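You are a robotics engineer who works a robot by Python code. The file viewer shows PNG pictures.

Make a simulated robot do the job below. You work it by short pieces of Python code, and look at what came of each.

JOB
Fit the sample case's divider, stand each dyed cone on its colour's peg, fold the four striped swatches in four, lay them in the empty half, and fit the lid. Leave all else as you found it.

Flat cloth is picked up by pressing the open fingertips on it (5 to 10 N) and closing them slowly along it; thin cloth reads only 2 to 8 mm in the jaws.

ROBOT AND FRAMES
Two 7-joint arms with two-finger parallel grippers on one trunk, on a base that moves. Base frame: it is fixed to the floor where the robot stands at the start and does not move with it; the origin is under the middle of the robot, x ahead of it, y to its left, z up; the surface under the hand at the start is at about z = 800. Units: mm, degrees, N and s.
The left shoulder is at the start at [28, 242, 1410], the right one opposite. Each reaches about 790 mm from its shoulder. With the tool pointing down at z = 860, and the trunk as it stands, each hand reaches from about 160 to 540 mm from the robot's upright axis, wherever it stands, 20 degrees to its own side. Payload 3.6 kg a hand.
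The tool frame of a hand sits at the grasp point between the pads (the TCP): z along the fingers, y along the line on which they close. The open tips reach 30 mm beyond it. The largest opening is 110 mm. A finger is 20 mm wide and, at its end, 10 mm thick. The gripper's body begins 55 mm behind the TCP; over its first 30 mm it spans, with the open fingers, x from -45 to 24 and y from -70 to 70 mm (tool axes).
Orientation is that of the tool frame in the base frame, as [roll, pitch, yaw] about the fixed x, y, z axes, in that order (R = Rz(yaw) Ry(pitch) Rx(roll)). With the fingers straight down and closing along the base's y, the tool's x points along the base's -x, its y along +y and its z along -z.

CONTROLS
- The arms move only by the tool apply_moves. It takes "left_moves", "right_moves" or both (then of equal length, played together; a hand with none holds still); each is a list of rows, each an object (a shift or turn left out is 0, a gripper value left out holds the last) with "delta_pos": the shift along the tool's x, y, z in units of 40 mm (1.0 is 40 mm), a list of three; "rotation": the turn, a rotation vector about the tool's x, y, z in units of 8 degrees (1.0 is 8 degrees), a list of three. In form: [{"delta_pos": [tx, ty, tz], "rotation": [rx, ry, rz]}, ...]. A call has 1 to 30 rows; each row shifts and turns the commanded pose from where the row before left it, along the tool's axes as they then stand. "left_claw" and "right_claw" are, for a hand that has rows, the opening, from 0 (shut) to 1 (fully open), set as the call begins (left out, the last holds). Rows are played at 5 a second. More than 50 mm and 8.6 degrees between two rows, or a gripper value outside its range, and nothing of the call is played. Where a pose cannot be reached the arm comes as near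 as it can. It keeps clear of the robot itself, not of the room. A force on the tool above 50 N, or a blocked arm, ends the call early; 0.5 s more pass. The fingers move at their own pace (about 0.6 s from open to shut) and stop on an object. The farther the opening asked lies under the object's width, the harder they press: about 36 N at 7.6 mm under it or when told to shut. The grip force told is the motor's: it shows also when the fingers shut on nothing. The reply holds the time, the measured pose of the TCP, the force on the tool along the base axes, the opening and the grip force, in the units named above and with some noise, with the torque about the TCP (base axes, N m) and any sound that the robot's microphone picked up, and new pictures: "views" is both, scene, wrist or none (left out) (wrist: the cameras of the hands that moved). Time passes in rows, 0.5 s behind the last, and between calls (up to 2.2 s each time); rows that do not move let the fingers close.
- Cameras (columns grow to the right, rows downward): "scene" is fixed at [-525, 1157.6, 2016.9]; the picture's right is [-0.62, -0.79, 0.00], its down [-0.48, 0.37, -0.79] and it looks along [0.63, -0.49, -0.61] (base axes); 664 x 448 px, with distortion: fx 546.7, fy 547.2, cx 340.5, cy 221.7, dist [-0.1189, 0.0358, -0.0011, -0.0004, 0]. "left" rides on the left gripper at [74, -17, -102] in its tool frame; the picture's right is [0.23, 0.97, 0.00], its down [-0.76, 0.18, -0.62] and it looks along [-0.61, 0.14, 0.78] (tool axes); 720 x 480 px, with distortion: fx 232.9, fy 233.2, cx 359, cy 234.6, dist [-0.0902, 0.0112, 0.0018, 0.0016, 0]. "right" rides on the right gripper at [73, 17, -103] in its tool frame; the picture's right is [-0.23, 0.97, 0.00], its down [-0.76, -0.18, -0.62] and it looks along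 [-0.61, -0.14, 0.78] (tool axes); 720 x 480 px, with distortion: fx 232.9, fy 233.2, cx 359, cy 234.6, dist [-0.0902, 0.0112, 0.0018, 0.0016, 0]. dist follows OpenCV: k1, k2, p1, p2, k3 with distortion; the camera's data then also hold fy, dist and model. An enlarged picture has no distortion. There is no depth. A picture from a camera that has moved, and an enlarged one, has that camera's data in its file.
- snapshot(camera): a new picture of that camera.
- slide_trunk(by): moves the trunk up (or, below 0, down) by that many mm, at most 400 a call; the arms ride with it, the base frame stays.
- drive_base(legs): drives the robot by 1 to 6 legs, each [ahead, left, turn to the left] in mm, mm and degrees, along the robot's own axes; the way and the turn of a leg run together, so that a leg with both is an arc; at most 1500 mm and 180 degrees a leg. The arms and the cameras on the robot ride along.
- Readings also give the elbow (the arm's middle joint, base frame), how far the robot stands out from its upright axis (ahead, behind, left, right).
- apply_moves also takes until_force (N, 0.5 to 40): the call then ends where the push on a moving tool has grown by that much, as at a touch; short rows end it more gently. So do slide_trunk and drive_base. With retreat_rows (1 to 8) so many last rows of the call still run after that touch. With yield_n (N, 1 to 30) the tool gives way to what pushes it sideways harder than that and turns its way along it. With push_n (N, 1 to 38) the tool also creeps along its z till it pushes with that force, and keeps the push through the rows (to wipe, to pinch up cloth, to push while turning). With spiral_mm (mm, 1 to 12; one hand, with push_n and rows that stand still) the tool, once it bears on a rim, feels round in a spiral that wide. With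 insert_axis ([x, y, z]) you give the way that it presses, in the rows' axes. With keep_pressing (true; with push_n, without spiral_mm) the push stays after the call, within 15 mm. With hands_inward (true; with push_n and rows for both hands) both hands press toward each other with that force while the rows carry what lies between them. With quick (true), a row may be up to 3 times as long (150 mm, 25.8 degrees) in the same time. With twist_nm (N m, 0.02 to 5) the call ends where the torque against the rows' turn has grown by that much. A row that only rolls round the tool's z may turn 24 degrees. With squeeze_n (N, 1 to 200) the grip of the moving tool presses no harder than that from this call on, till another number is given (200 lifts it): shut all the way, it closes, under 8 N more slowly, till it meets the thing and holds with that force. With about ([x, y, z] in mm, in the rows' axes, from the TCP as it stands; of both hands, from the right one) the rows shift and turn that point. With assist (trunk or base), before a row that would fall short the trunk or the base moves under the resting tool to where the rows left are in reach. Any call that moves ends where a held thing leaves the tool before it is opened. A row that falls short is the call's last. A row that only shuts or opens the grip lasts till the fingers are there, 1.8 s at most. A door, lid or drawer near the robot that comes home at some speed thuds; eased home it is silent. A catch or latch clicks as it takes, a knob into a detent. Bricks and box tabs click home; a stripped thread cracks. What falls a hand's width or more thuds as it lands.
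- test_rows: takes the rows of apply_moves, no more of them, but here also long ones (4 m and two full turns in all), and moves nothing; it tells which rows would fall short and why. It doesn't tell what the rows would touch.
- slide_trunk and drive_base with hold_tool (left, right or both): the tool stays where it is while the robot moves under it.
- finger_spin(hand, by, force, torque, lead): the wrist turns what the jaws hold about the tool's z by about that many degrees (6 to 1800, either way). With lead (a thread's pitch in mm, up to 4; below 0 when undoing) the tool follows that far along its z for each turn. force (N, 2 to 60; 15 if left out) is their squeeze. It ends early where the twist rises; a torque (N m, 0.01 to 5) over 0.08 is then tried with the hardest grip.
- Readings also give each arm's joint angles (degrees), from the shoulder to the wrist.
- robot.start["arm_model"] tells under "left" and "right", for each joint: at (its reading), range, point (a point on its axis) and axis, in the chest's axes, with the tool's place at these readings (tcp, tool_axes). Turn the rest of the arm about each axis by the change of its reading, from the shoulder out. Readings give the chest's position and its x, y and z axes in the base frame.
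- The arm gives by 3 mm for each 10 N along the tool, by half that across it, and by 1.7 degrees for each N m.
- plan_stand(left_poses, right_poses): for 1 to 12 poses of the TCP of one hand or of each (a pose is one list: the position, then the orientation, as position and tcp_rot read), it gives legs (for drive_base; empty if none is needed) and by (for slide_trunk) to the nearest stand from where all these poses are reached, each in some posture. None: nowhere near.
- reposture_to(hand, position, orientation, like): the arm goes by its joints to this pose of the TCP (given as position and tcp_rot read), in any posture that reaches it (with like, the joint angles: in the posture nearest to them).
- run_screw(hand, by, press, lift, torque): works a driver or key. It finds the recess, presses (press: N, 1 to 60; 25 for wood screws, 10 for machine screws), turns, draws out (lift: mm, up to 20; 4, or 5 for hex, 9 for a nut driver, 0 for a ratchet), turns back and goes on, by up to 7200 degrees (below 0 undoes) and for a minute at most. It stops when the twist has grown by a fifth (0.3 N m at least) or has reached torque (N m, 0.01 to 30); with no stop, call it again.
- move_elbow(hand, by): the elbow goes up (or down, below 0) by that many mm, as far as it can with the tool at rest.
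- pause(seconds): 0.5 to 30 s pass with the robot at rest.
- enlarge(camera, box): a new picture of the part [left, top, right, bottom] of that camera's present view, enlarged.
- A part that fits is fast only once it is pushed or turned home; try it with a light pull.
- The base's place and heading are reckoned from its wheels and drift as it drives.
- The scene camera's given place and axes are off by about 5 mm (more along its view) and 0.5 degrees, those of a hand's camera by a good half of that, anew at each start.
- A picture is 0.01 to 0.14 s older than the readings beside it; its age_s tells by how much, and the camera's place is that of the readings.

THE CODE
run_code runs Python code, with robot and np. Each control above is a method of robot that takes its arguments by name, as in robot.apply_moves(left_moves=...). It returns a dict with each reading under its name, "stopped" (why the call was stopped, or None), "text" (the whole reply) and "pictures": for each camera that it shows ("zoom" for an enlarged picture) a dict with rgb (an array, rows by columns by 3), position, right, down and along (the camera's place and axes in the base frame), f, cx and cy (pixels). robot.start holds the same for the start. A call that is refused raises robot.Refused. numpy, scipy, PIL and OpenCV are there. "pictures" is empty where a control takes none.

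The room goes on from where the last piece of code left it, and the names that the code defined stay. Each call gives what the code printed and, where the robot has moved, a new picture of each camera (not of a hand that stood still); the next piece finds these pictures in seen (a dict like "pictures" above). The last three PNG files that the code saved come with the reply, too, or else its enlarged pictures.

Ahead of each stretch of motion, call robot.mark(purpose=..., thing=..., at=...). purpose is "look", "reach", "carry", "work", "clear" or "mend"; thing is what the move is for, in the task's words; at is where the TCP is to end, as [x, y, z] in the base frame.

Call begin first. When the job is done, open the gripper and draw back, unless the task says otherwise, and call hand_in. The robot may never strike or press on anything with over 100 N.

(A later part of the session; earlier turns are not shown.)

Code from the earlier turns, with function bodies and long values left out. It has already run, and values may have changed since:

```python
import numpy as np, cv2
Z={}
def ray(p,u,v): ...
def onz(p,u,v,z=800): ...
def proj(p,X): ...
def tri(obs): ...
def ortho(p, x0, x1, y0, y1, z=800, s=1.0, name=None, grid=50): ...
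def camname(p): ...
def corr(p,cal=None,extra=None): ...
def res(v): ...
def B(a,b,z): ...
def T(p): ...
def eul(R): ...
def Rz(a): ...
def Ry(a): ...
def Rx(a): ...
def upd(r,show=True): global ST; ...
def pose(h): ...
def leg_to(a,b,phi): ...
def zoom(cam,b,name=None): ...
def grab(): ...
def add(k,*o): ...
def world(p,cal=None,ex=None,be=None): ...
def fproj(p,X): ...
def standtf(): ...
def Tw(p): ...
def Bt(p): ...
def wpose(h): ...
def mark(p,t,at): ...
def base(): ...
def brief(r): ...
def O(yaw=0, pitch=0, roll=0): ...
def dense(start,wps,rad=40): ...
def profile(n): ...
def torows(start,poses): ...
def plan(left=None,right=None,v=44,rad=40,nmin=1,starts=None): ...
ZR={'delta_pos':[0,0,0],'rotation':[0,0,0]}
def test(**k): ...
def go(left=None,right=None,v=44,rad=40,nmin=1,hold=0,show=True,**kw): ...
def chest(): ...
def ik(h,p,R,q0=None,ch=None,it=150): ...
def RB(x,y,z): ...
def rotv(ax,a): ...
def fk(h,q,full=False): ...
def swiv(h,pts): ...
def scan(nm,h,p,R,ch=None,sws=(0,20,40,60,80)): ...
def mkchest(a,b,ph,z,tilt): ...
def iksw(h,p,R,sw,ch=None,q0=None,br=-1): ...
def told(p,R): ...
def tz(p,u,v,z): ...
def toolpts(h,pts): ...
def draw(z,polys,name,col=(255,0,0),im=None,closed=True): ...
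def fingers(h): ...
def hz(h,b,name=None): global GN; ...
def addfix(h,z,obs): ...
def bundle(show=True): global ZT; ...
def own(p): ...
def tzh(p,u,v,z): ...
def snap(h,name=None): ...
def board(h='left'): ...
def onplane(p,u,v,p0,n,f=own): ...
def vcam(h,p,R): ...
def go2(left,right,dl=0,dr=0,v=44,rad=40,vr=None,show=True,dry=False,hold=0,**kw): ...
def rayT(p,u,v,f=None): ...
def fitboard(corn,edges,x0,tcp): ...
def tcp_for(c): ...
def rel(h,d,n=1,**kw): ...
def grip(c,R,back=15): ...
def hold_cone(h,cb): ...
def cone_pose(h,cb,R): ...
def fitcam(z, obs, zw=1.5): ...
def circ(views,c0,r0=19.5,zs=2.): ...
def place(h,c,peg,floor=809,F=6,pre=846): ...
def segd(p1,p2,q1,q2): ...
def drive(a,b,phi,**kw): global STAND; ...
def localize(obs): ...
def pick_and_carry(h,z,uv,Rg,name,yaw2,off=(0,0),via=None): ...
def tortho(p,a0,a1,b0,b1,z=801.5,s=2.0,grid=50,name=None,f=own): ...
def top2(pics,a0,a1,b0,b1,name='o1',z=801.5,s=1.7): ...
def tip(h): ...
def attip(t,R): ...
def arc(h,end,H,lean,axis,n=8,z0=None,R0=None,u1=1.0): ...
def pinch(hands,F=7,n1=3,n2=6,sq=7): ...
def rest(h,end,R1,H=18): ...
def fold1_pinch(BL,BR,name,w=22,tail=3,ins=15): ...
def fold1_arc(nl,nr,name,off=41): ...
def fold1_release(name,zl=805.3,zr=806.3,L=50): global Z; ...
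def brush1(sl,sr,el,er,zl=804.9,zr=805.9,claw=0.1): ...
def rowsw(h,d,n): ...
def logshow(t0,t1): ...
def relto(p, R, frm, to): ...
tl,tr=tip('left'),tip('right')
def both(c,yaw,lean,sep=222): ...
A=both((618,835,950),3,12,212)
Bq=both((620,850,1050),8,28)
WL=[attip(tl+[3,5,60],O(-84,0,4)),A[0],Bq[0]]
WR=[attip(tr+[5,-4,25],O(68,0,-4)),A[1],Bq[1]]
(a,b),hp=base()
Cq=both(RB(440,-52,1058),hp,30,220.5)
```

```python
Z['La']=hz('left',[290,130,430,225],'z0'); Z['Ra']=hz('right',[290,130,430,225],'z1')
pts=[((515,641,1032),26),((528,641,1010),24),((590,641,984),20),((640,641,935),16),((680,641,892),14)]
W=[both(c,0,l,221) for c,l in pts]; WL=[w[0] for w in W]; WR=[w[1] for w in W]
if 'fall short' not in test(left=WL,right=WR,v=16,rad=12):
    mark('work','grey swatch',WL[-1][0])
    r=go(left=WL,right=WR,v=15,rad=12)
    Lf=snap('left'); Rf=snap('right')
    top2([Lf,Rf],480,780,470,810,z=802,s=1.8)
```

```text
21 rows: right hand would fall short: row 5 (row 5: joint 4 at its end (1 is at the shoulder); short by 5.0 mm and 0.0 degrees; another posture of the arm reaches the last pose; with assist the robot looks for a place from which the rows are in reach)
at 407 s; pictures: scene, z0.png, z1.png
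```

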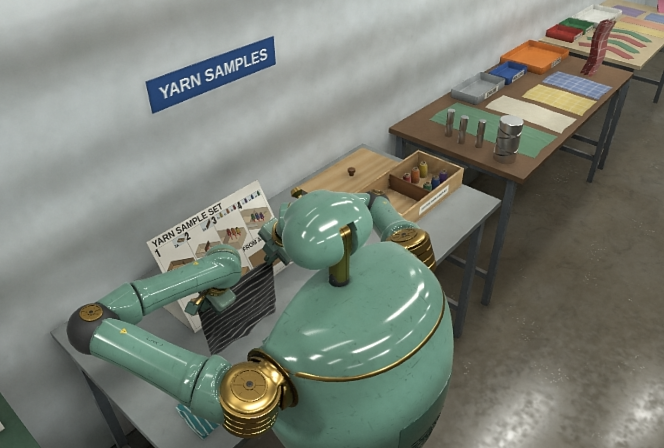

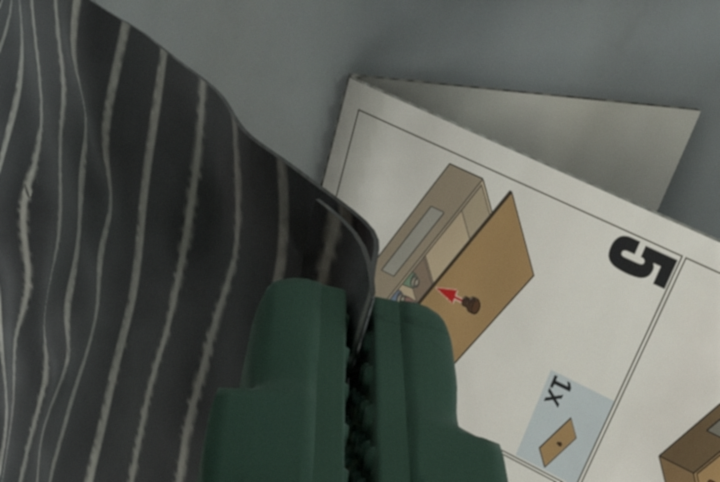

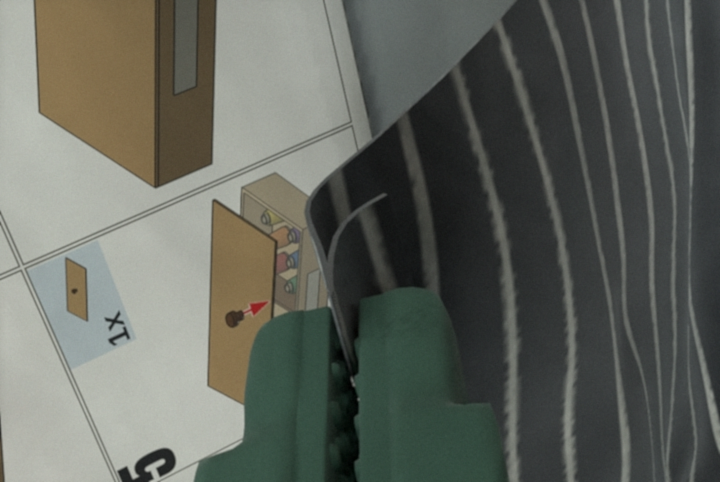

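```python
pts=[((530,641,1034),16),((540,641,1010),14),((596,641,984),14),((642,641,935),14),((682,641,892),14)]
W=[both(c,0,l,221) for c,l in pts]; WL=[w[0] for w in W]; WR=[w[1] for w in W]
if 'fall short' not in test(left=WL,right=WR,v=15,rad=12):
    mark('work','grey swatch',WL[-1][0])
    r=go(left=WL,right=WR,v=15,rad=12)
    Lf=snap('left'); Rf=snap('right')
    top2([Lf,Rf],480,780,470,810,z=802,s=1.8)
```

```text
22 rows: every row is in reach
t 412.2 stopped: None
  left [675.5 750.8 921.4] ypr [-90.    0.1  14. ] F [ 0.8 -2.4  0.3] M [ 9. 12.  5.] w 2.1 g 21.4 q [84, 17, -94, 83, 92, -90, 5] el [ 488.  999. 1158.]
  right [674.5 531.3 920.4] ypr [ 90.1  -0.1 -13.9] F [-0.5  2.5  0. ] M [ 1. -7. -1.] w 2.1 g 20.6 q [56, 28, -54, 94, 82, -116, -2] el [ 431.  326. 1055.]
  # left joints allow a turn about the tool's z of: [170.0, -160.0]
  # right joints allow a turn about the tool's z of: [210.0, -170.0]
at 412 s; pictures: scene, right, left, o1.png
```

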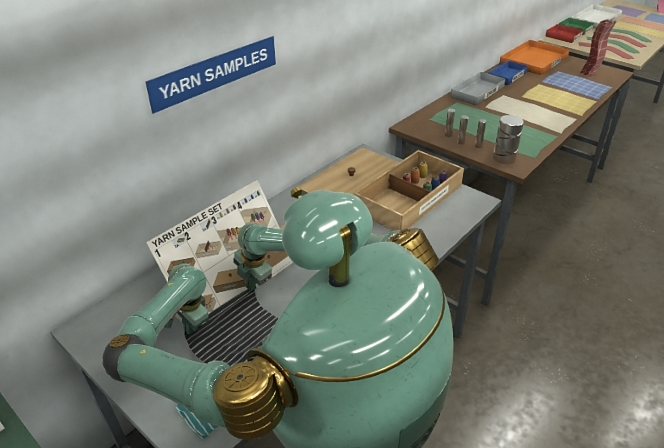

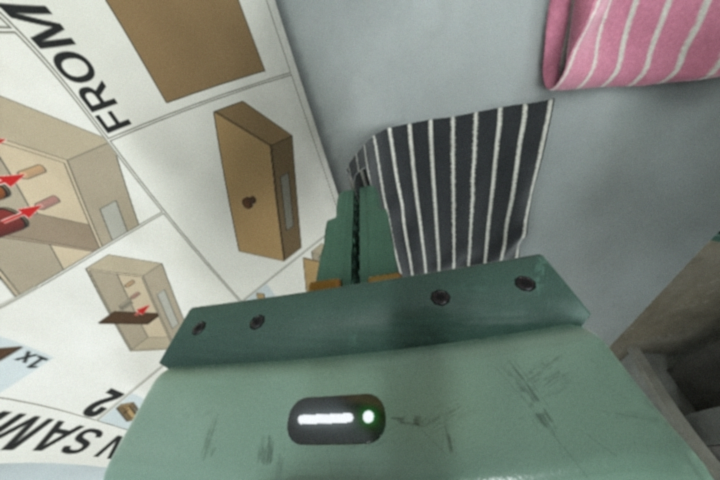

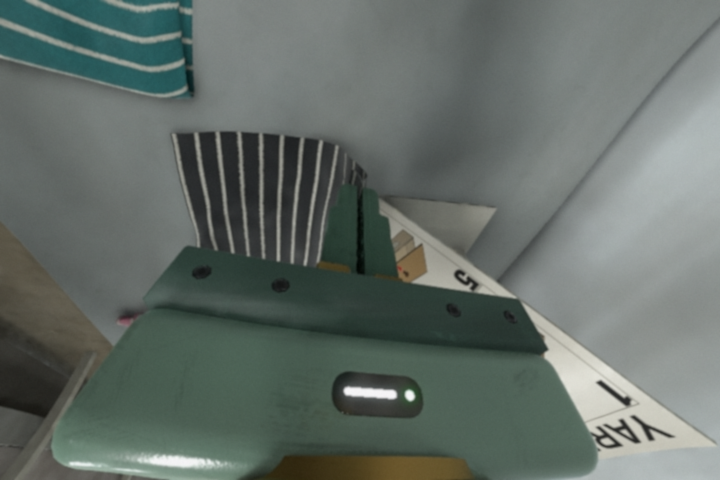

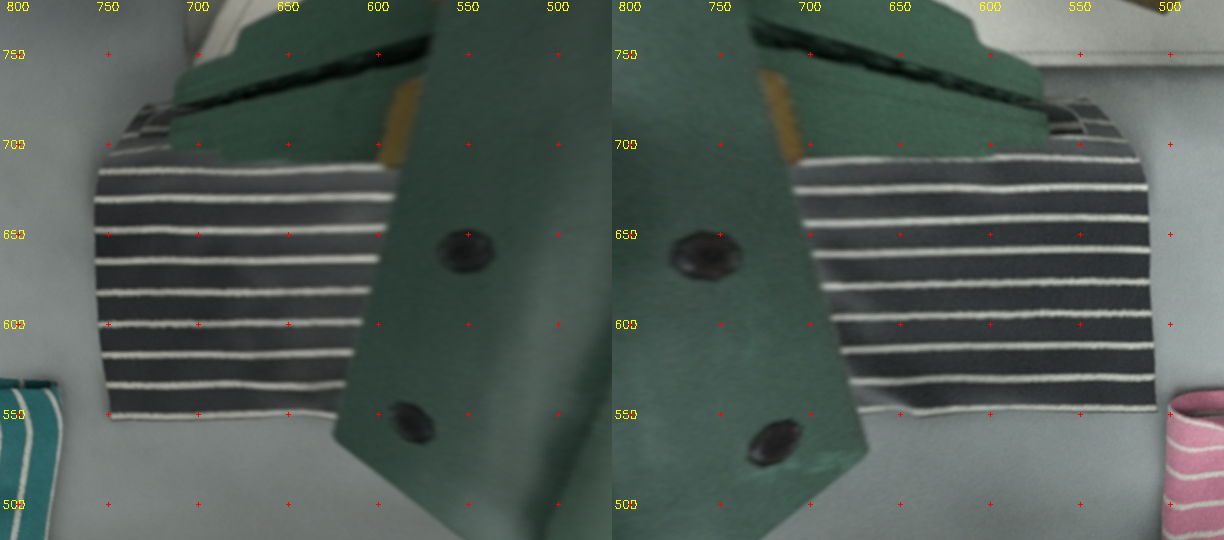

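```python
pts=[((648,638,878),12),((612,634,852),8),((588,631.5,826),2),((586,631,816),-1.2),((592,631,808),-1.2)]
W=[both(c,0.8,l,219) for c,l in pts]; WL=[w[0] for w in W]; WR=[(w[1][0]+[0,0,1],w[1][1]) for w in W]
if 'fall short' not in test(left=WL,right=WR,v=13,rad=8):
    mark('work','grey swatch',WL[-1][0])
    r=go(left=WL,right=WR,v=13,rad=8)
    Z['La']=hz('left',[280,130,470,250],'z0'); Z['Ra']=hz('right',[250,130,440,250],'z1')
    Lf=snap('left'); Rf=snap('right')
    top2([Lf,Rf],500,740,470,810,z=802,s=1.8)
```

```text
13 rows: every row is in reach
t 415.2 stopped: None
  left [591.  740.8 837.6] ypr [-89.2   0.   -1.4] F [ 0.9 -2.6  0.5] M [12. 10.  3.] w 2.1 g 21.5 q [75, 15, -97, 83, 98, -90, 7] el [ 475.  990. 1112.]
  right [594.2 521.3 839.1] ypr [90.7  0.1  1. ] F [-0.6  2.1 -0.1] M [ 2. -9. -1.] w 2.1 g 21.2 q [47, 31, -57, 94, 89, -117, -1] el [ 396.  313. 1026.]
  # left joints allow a turn about the tool's z of: [180.0, -170.0]
  # right joints allow a turn about the tool's z of: [170.0, -170.0]
at 415 s; pictures: scene, right, left, z0.png, z1.png, o1.png
```

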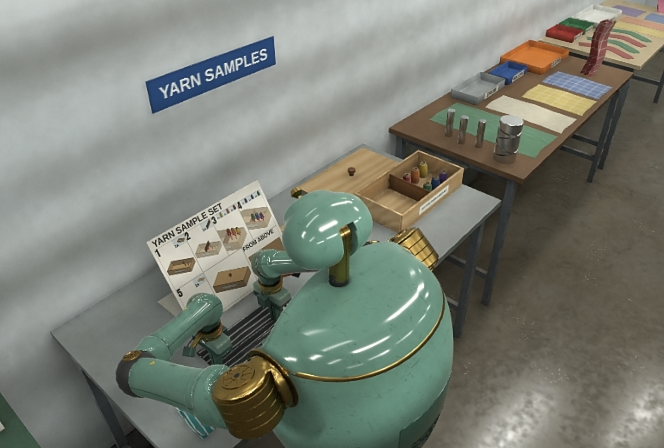

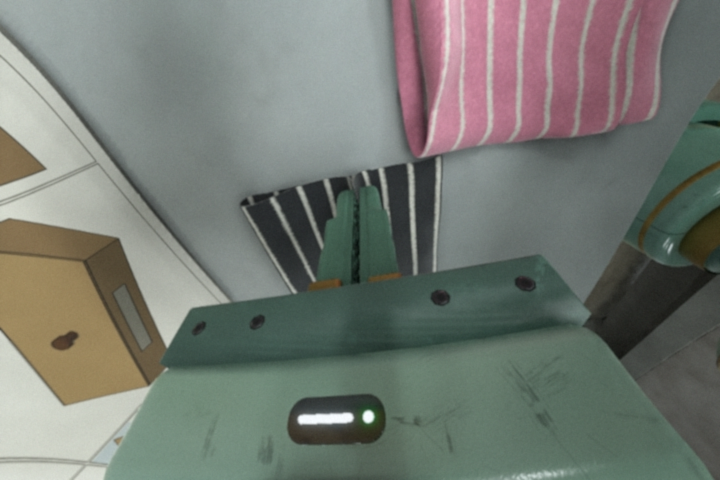

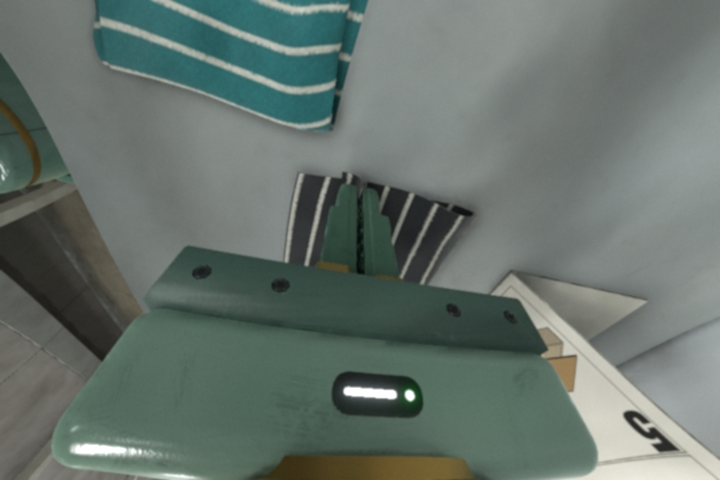

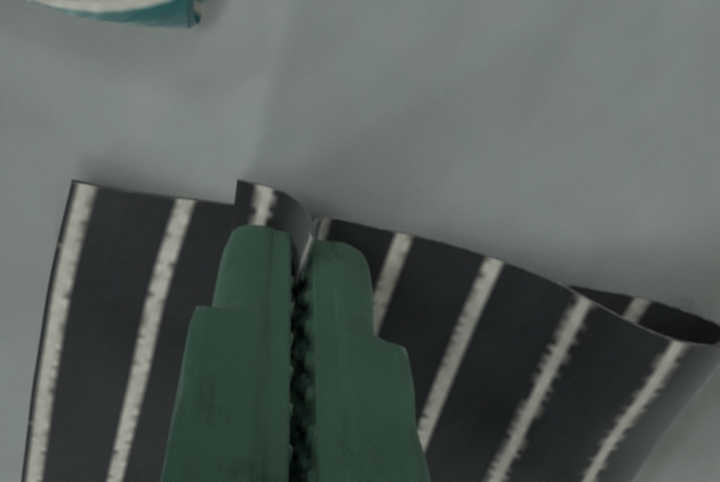

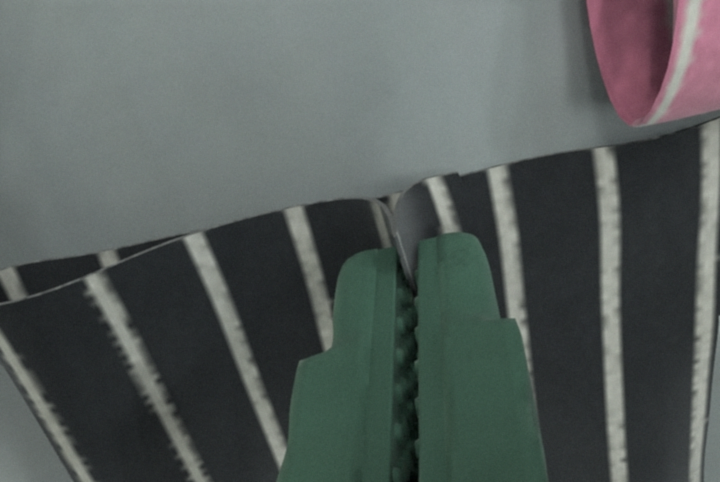

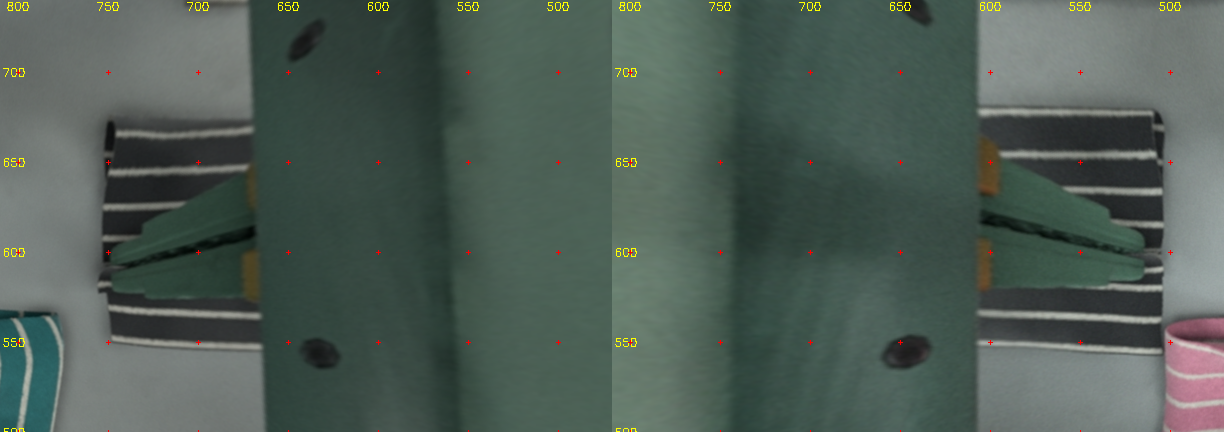

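```python
r=upd(robot.apply_moves(left_moves=[ZR]*5,right_moves=[ZR]*5,push_n=4))
print(tip('left'),tip('right'))
if min(r['left_ft_force'][2],r['right_ft_force'][2])>1.5:
    Lm=rowsw('left',[-26,0,0],1)+[ZR]*1; Rm=rowsw('right',[-27,0,0],1)+[ZR]*1
    r=upd(robot.apply_moves(left_moves=Lm,right_moves=Rm,left_claw=54/110,right_claw=56/110,squeeze_n=200))
    Lf=snap('left'); Rf=snap('right')
    top2([Lf,Rf],500,740,470,810,z=802,s=1.8)
```

```text
t 416.6 stopped: None
  left [591.1 740.7 833.5] ypr [-89.2   0.   -1.1] F [ 0.6 -2.8  3.9] M [11.  6.  3.] w 2.1 g 22.6 q [74, 15, -97, 82, 98, -89, 7] el [ 474.  989. 1110.]
  right [594.  521.3 836.3] ypr [90.6  0.   0.9] F [0.1 2.1 3.9] M [ 10. -10.  -2.] w 2.1 g 20.8 q [47, 30, -57, 94, 89, -116, -1] el [ 395.  313. 1025.]
  # left joints allow a turn about the tool's z of: [180.0, -170.0]
  # right joints allow a turn about the tool's z of: [170.0, -170.0]
[590.6 740.7 803.5] [593.6 521.2 806.3]
t 417.9 stopped: None
  left [565.1 741.4 833.5] ypr [-89.1  -0.1  -0.6] F [ 0.4 -0.1  6.6] M [19. -9.  5.] w 53.8 g 0.1 q [74, 18, -99, 89, 95, -89, 12] el [ 471. 1001. 1109.]
  right [567.  520.2 835. ] ypr [91.1  0.3  1. ] F [-0.3  0.2  0.9] M [ 1. -3. -1.] w 56.0 g 0.3 q [44, 33, -58, 100, 89, -117, 2] el [ 383.  299. 1022.]
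  # left joints allow a turn about the tool's z of: [180.0, -160.0]
  # right joints allow a turn about the tool's z of: [170.0, -170.0]
at 418 s; pictures: scene, right, left, o1.png
```

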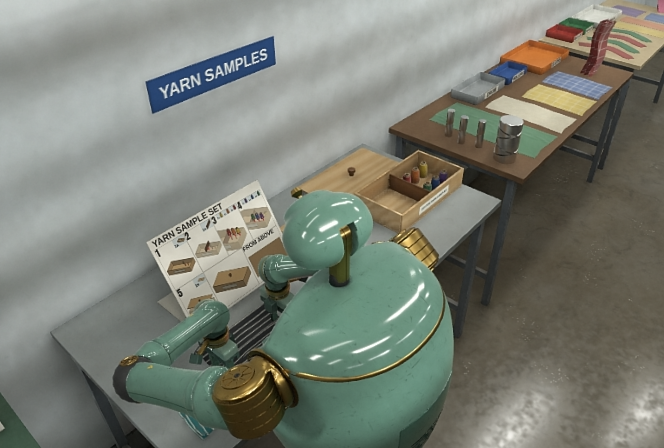

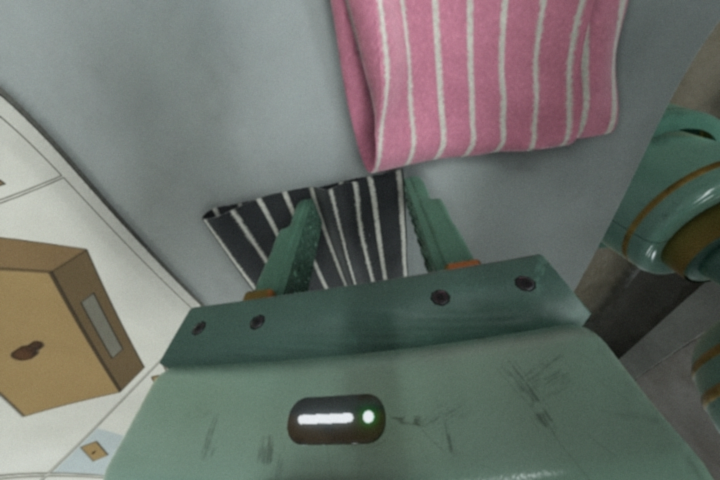

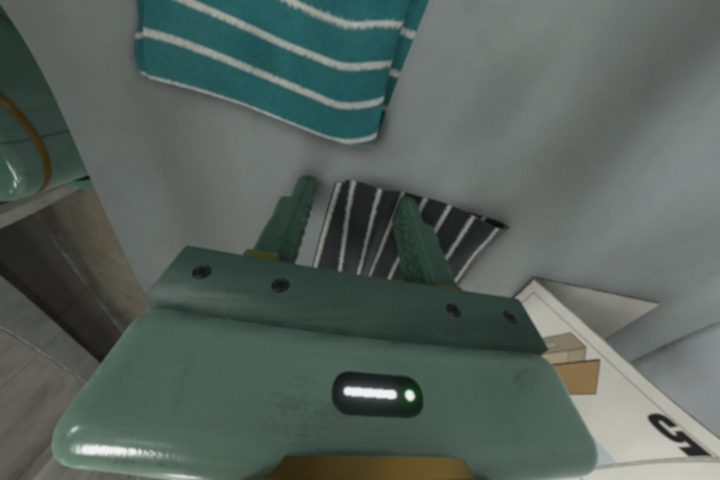

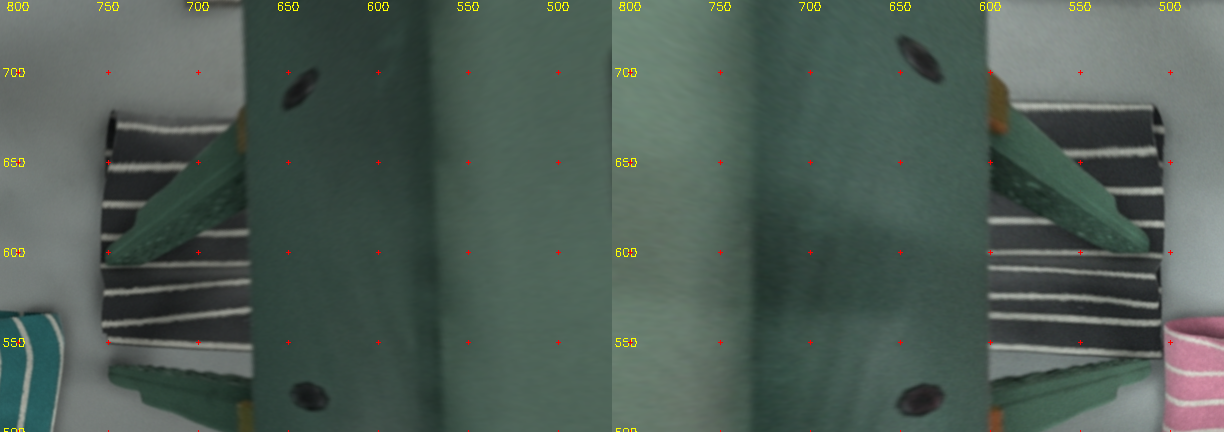

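```python
Z['La']=hz('left',[300,150,450,250],'z0'); Z['Ra']=hz('right',[270,150,420,250],'z1')
```

```text
at 418 s; pictures: z0.png, z1.png
```

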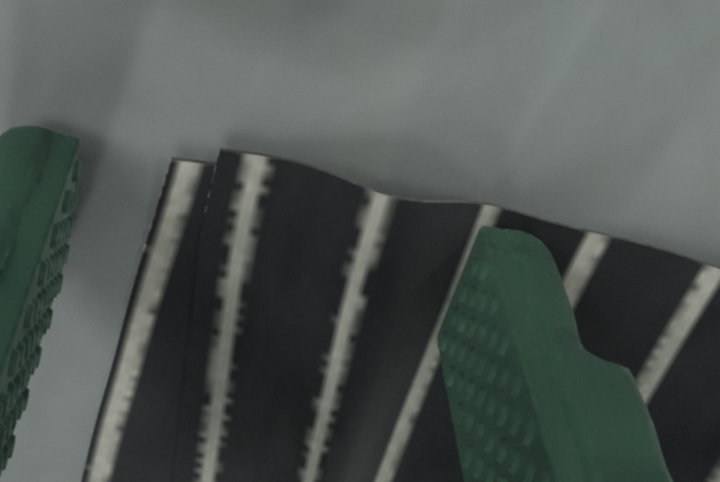

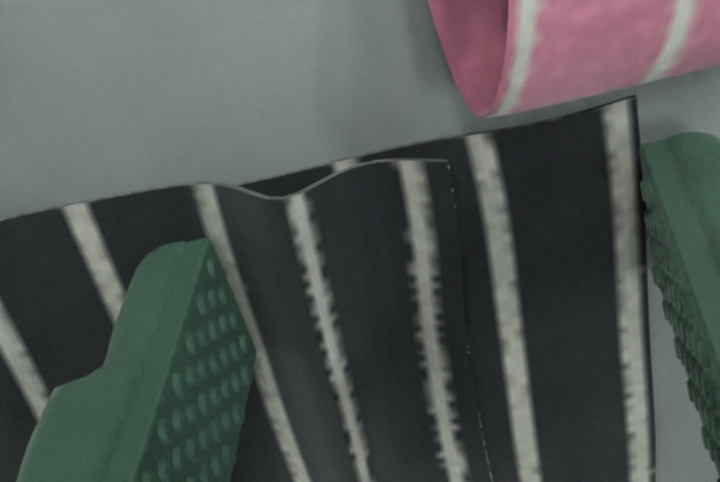

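```python
tl,tr=tip('left'),tip('right')
RFr=O(180,10); RNl=O(0,10)
WL=[attip(tl+[0,0,25],O(-90)),attip((560,738,845),O(-45,5)),attip((563,728,835),O(-5,10)),attip((568,725,822),RNl)]
WR=[attip(tr+[0,0,25],O(90)),attip((630,570,850),O(125,4)),attip((664,660,845),O(165,9)),attip((664,722,824),RFr)]
if 'fall short' not in test(left=WL,right=WR,v=36,rad=25):
    mark('reach','grey swatch',WR[-1][0])
    r=go(left=WL,right=WR,v=36,rad=25)
    Lf=snap('left'); Rf=snap('right')
    top2([Lf,Rf],510,730,480,800,z=803,s=1.9)
```

```text
17 rows: every row is in reach
t 422.4 stopped: None
  left [562.8 724.1 849.4] ypr [-0.2 -9.1  0. ] F [0.7 2.1 2.6] M [-23.  18.  -8.] w 53.8 g 0.1 q [77, 16, -102, 97, 85, -89, 113] el [ 477.  997. 1119.]
  right [670.9 720.5 854. ] ypr [179.5 -10.    0. ] F [-0.3  0.3 -0.5] M [-1. -2.  1.] w 56.0 g 0.1 q [73, -22, -55, 10, 80, -102, -117] el [ 461.  591. 1133.]
  # left joints allow a turn about the tool's z of: [280.0, -60.0]
  # right joints allow a turn about the tool's z of: [0.0, 0.0]
at 422 s; pictures: scene, right, left, o1.png
```

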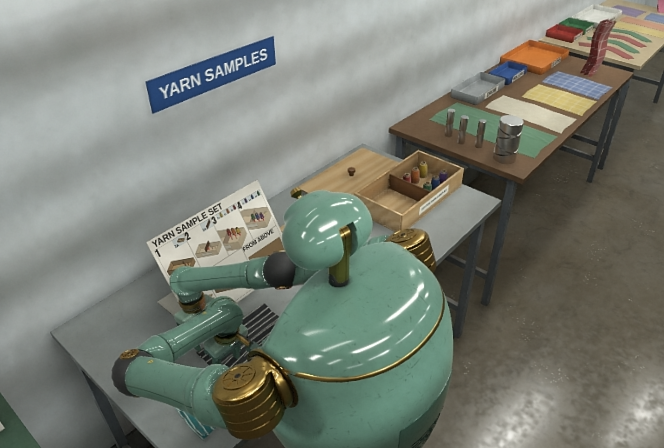

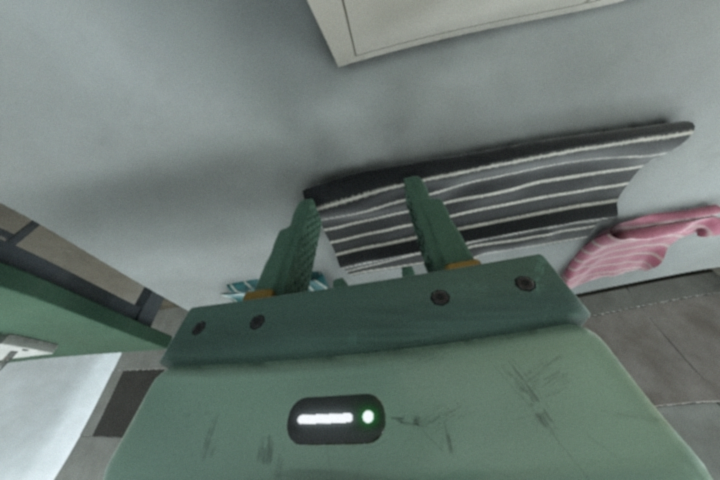

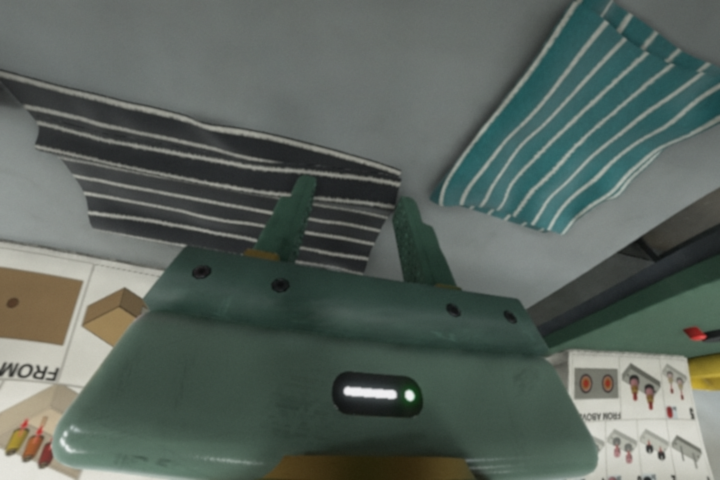

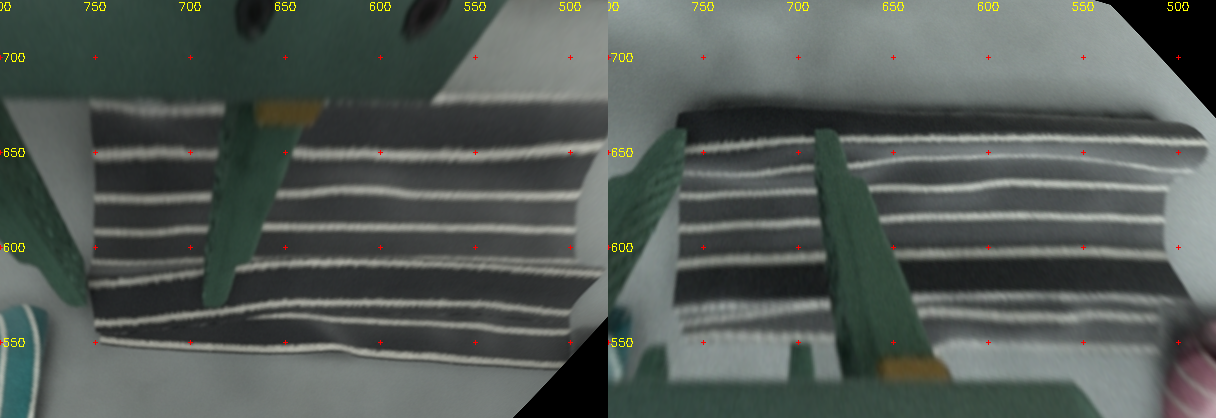

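```python
r=upd(robot.pause(seconds=0.5))
WR=[attip((658,729,814),RFr),attip((656,730,809),RFr)]; WL=[attip((570,723,812),RNl),attip((570,722,808),RNl)]
test(left=WL,right=WR,v=6,rad=3)
for nm,Rr_,Rl_ in [('far 4',O(180,4),O(0,16)),('far 0',O(180,0),O(0,20))]:
    print(nm); test(left=[attip((570,722,810),Rl_)],right=[attip((656,730,808),Rr_)],v=6,rad=3)
```

```text
t 422.9 stopped: None
  left [562.8 724.1 849.3] ypr [-0.2 -9.1  0.1] F [0.9 2.2 2.6] M [-23.  19.  -7.] w 53.8 g 0.0 q [77, 16, -102, 97, 85, -89, 113] el [ 477.  996. 1119.]
  right [670.9 720.5 853.9] ypr [179.5 -10.    0. ] F [-0.2  0.4 -0.5] M [-3. -0.  1.] w 56.0 g 0.1 q [73, -22, -55, 10, 80, -102, -117] el [ 462.  591. 1133.]
5 rows: every row is in reach
far 4
9 rows: every row is in reach
far 0
12 rows: every row is in reach
at 423 s; pictures: scene
```

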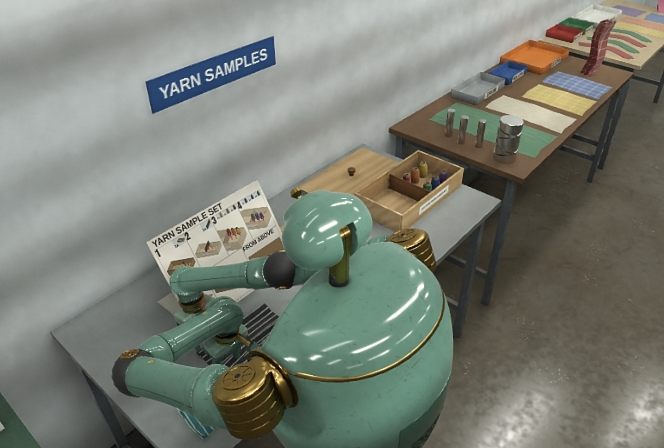

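```python
RFr=O(180,5); RNl=O(0,14)
WR=[attip((657,731,814),RFr),attip((654,733,808),RFr)]; WL=[attip((570,722,813),RNl),attip((570.5,721.5,809),RNl)]
if 'fall short' not in test(left=WL,right=WR,v=6,rad=3):
    r=go(left=WL,right=WR,v=7,rad=3,left_claw=43/110,right_claw=43/110,squeeze_n=200)
    mark('work','grey swatch',WR[-1][0])
    r=pinch(['left','right'],F=8,n1=4,n2=8)
    Z['La']=hz('left',[270,130,450,250],'z0'); Z['Ra']=hz('right',[270,130,450,250],'z1')
    Lf=snap('left'); Rf=snap('right')
    top2([Lf,Rf],510,730,480,800,z=803,s=1.9)
```

```text
7 rows: every row is in reach
t 424.5 stopped: None
  left [563.2 721.8 837.9] ypr [  0.3 -14.3   0. ] F [0.8 2.4 2.3] M [-26.  22. -11.] w 42.8 g 0.1 q [75, 16, -104, 98, 77, -88, 117] el [ 474.  995. 1110.]
  right [657.1 734.1 837.9] ypr [-179.9   -5.2   -0.2] F [-0.7  0.2  0.1] M [-2. -8.  1.] w 43.1 g 0.0 q [65, -14, -62, 35, 81, -104, -103] el [ 458.  550. 1085.]
  # left joints allow a turn about the tool's z of: [290.0, -60.0]
  # right joints allow a turn about the tool's z of: [280.0, -70.0]
t 430.0 stopped: None
  left [564.2 720.8 834.7] ypr [ -0.  -14.7  -0.1] F [1.6 1.9 7. ] M [-24.  22. -10.] w 10.4 g 7.5 q [74, 16, -104, 97, 76, -88, 116] el [ 472.  993. 1107.]
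  right [657.  734.7 835.3] ypr [-179.7   -4.9   -0.3] F [-0.6 -0.6  8. ] M [-0. -5. -1.] w 2.1 g 16.7 q [64, -14, -62, 34, 80, -103, -104] el [ 457.  551. 1084.]
  # left joints allow a turn about the tool's z of: [290.0, -60.0]
  # right joints allow a turn about the tool's z of: [280.0, -60.0]
at 430 s; pictures: scene, right, left, z0.png, z1.png, o1.png
```

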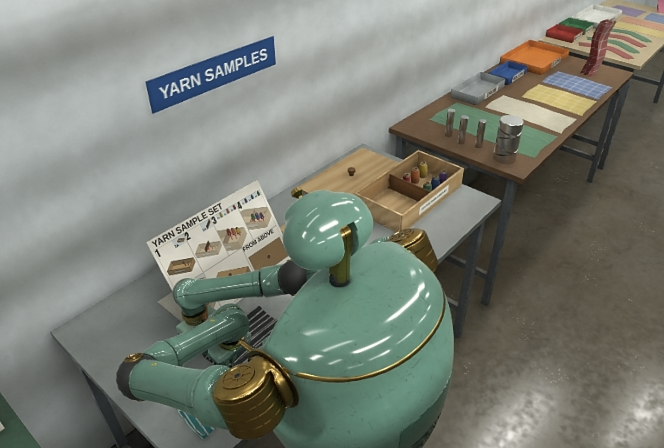

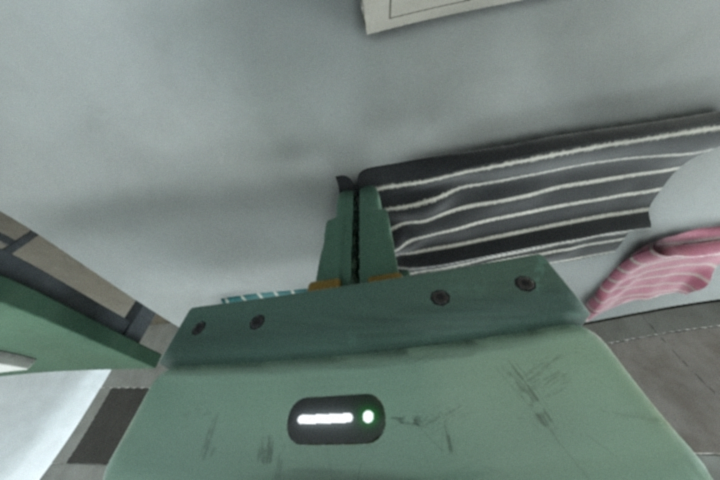

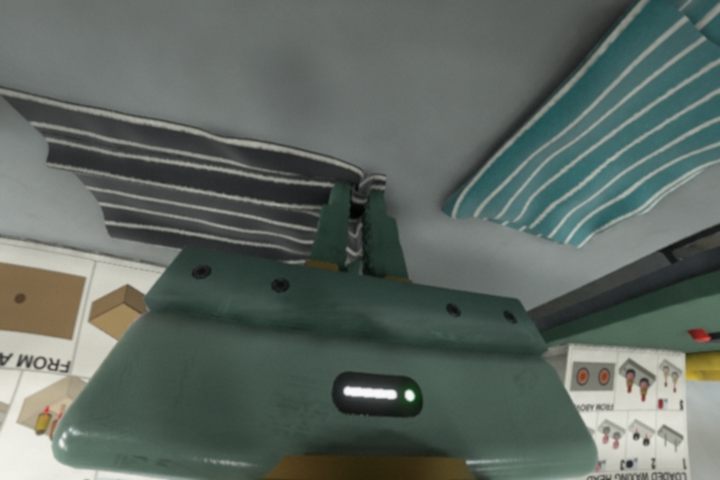

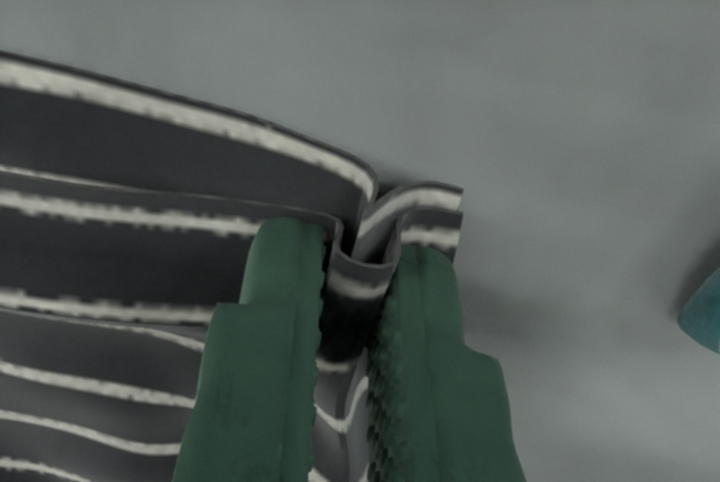

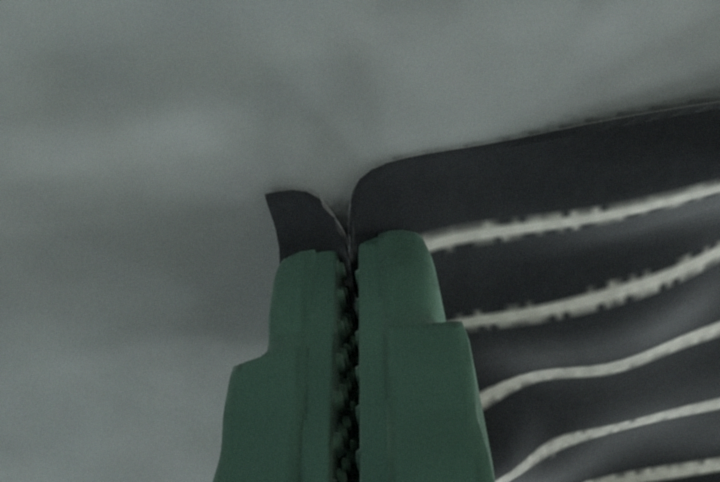

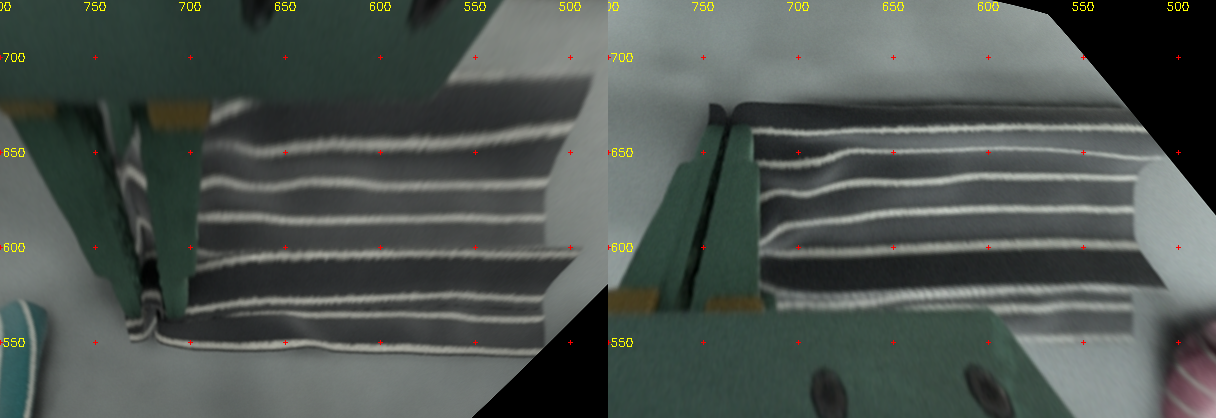

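```python
r=upd(robot.apply_moves(left_moves=[ZR],right_moves=[ZR],left_claw=0.0,right_claw=0.0,squeeze_n=25),False); print(r['left_gripper_width'],r['right_gripper_width'])
tl,tr=tip('left'),tip('right')
el=np.array([tl[0]-2,565.,826.]); er=np.array([tr[0]-2,577.,826.])
WL=arc('left',el,56,12,(1,0,0),n=9); WR=arc('right',er,56,12,(1,0,0),n=9)
WL.append(attip(el-[0,0,9],WL[-1][1])); WR.append(attip(er-[0,0,10],WR[-1][1]))
if 'fall short' not in test(left=WL,right=WR,v=22,rad=15):
    mark('work','grey swatch',WR[-1][0])
    r=go(left=WL[:3],right=WR[:3],v=18,rad=15)
    Z['La']=hz('left',[200,100,470,280],'z0'); Z['Ra']=hz('right',[250,100,520,280],'z1')
```

```text
8.9 2.1
13 rows: every row is in reach
t 432.6 stopped: None
  left [564.8 680.8 885.1] ypr [ -0.6 -14.2   2.9] F [1.1 2.6 2.1] M [-29.  24.  -9.] w 8.7 g 20.1 q [81, 8, -102, 96, 88, -97, 122] el [ 490.  951. 1138.]
  right [656.  692.5 885.1] ypr [-179.4   -4.9   -3.2] F [-0.3  0.4 -0.2] M [-2. -2.  0.] w 1.9 g 22.0 q [62, -1, -58, 60, 90, -119, -91] el [ 465.  479. 1066.]
  # left joints allow a turn about the tool's z of: [290.0, -50.0]
  # right joints allow a turn about the tool's z of: [260.0, -80.0]
at 433 s; pictures: scene, right, left, z0.png, z1.png
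```

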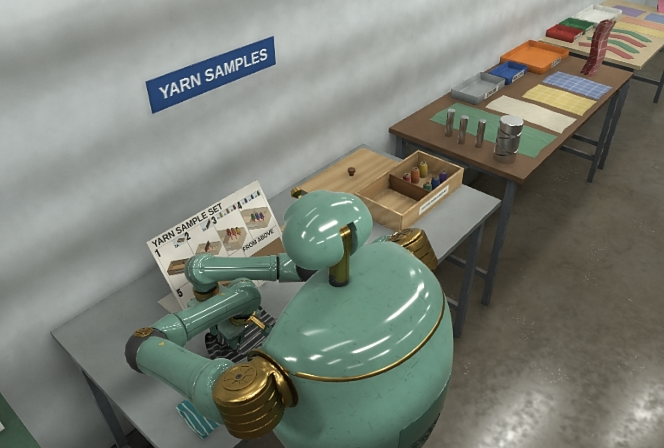

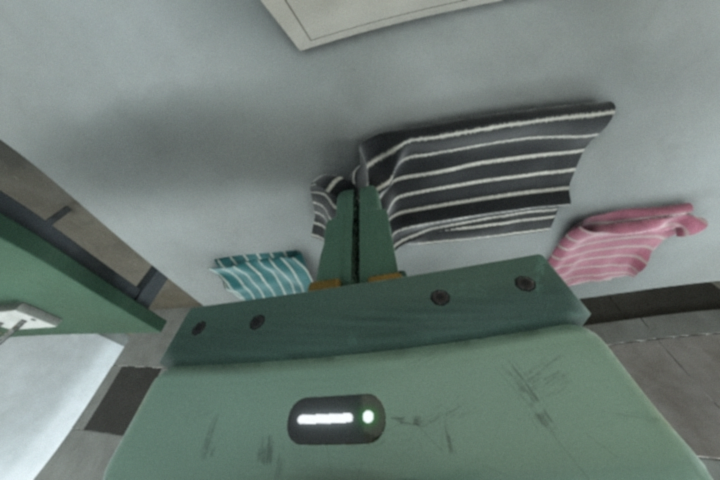

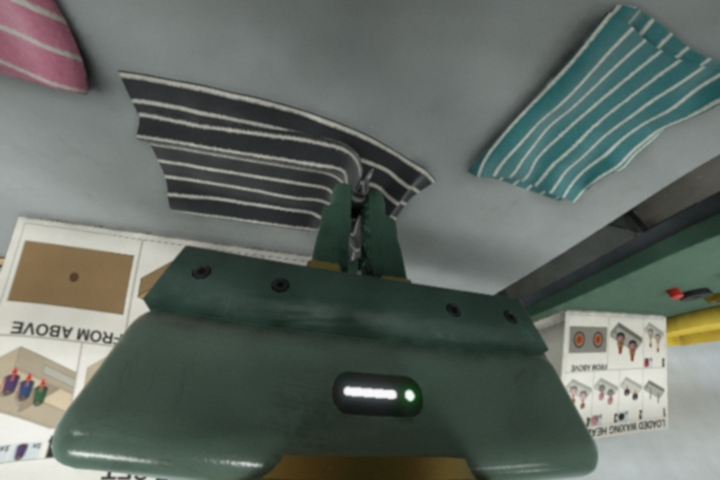

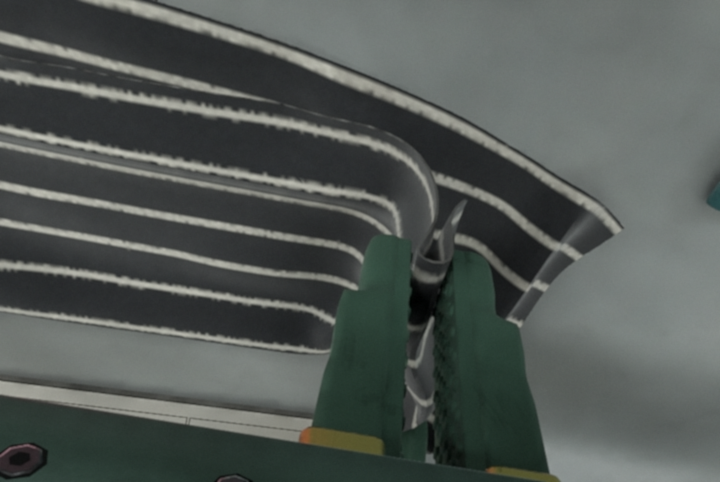

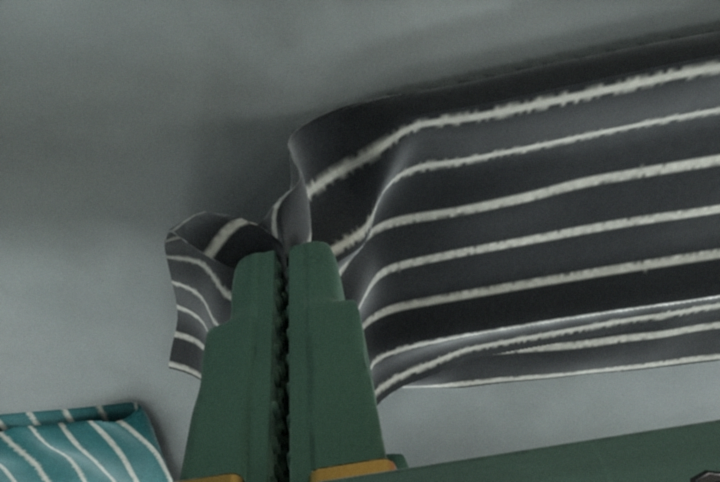

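```python
Lf=snap('left'); Rf=snap('right')
top2([Lf,Rf],510,730,480,800,z=802,s=1.9)
print(tzh(Z['La'],622,231,802), tzh(Z['Ra'],168,368,802))
Z['La']=hz('left',[300,140,450,240],'z0'); Z['Ra']=hz('right',[290,150,410,250],'z1')
```

```text
[585.  755.2 802. ] [583.4 767.  802. ]
at 433 s; pictures: o1.png, z0.png, z1.png
```

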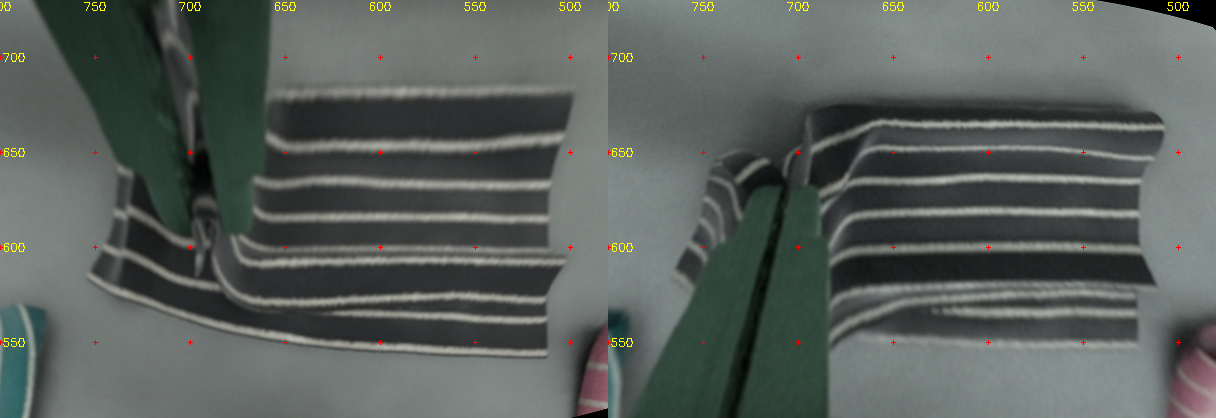

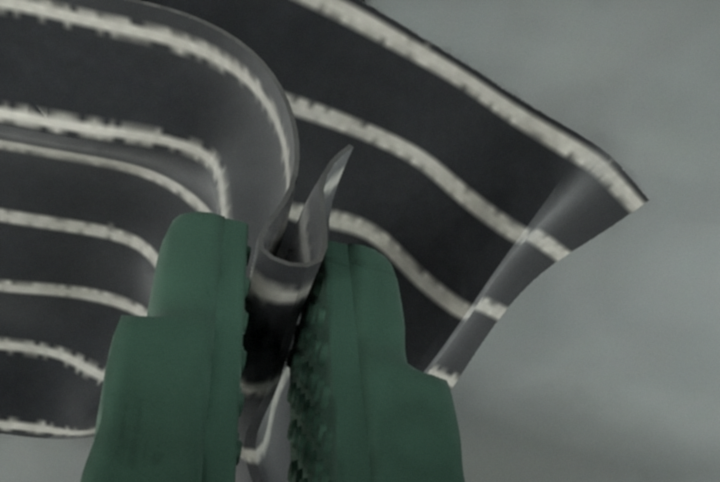

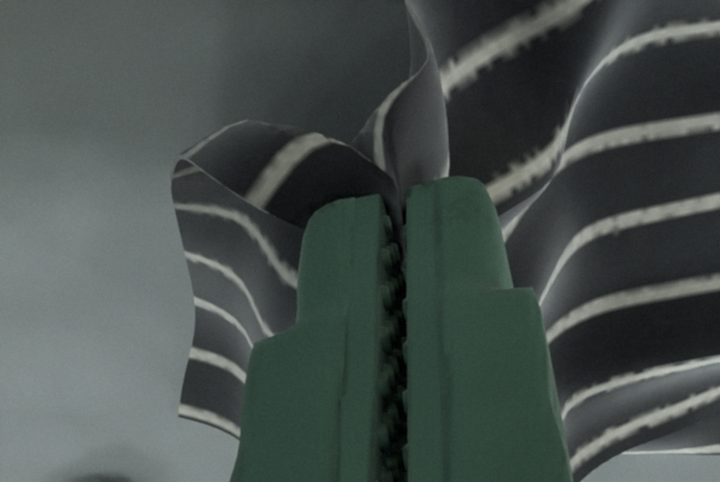

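```python
WL=[attip((568,712,842),RNl),attip((563,728,820),RNl),attip((561,728,810),RNl)]
WR=[attip((654,724,842),RFr),attip((655,740,819),RFr),attip((655,740,808),RFr)]
if 'fall short' not in test(left=WL,right=WR,v=14,rad=8):
    mark('mend','grey swatch',WL[-1][0])
    r=go(left=WL,right=WR,v=14,rad=8)
    Z['La']=hz('left',[270,130,450,250],'z0'); Z['Ra']=hz('right',[270,130,450,250],'z1')
    Lf=snap('left'); Rf=snap('right')
    top2([Lf,Rf],510,730,480,800,z=803,s=1.9)
```

```text
7 rows: every row is in reach
t 434.4 stopped: None
  left [554.1 728.8 839.4] ypr [  0.1 -14.2   0.3] F [3.6 2.3 2.4] M [-25.  18. -10.] w 8.7 g 19.4 q [75, 18, -104, 101, 77, -90, 118] el [ 471. 1002. 1110.]
  right [656.9 739.5 837.3] ypr [179.9  -5.1  -0.3] F [-2.9  0.4  0.1] M [-5.  2.  1.] w 1.9 g 21.6 q [65, -15, -61, 33, 79, -104, -104] el [ 456.  556. 1087.]
  # left joints allow a turn about the tool's z of: [300.0, -60.0]
  # right joints allow a turn about the tool's z of: [280.0, -60.0]
at 434 s; pictures: scene, right, left, z0.png, z1.png, o1.png
```

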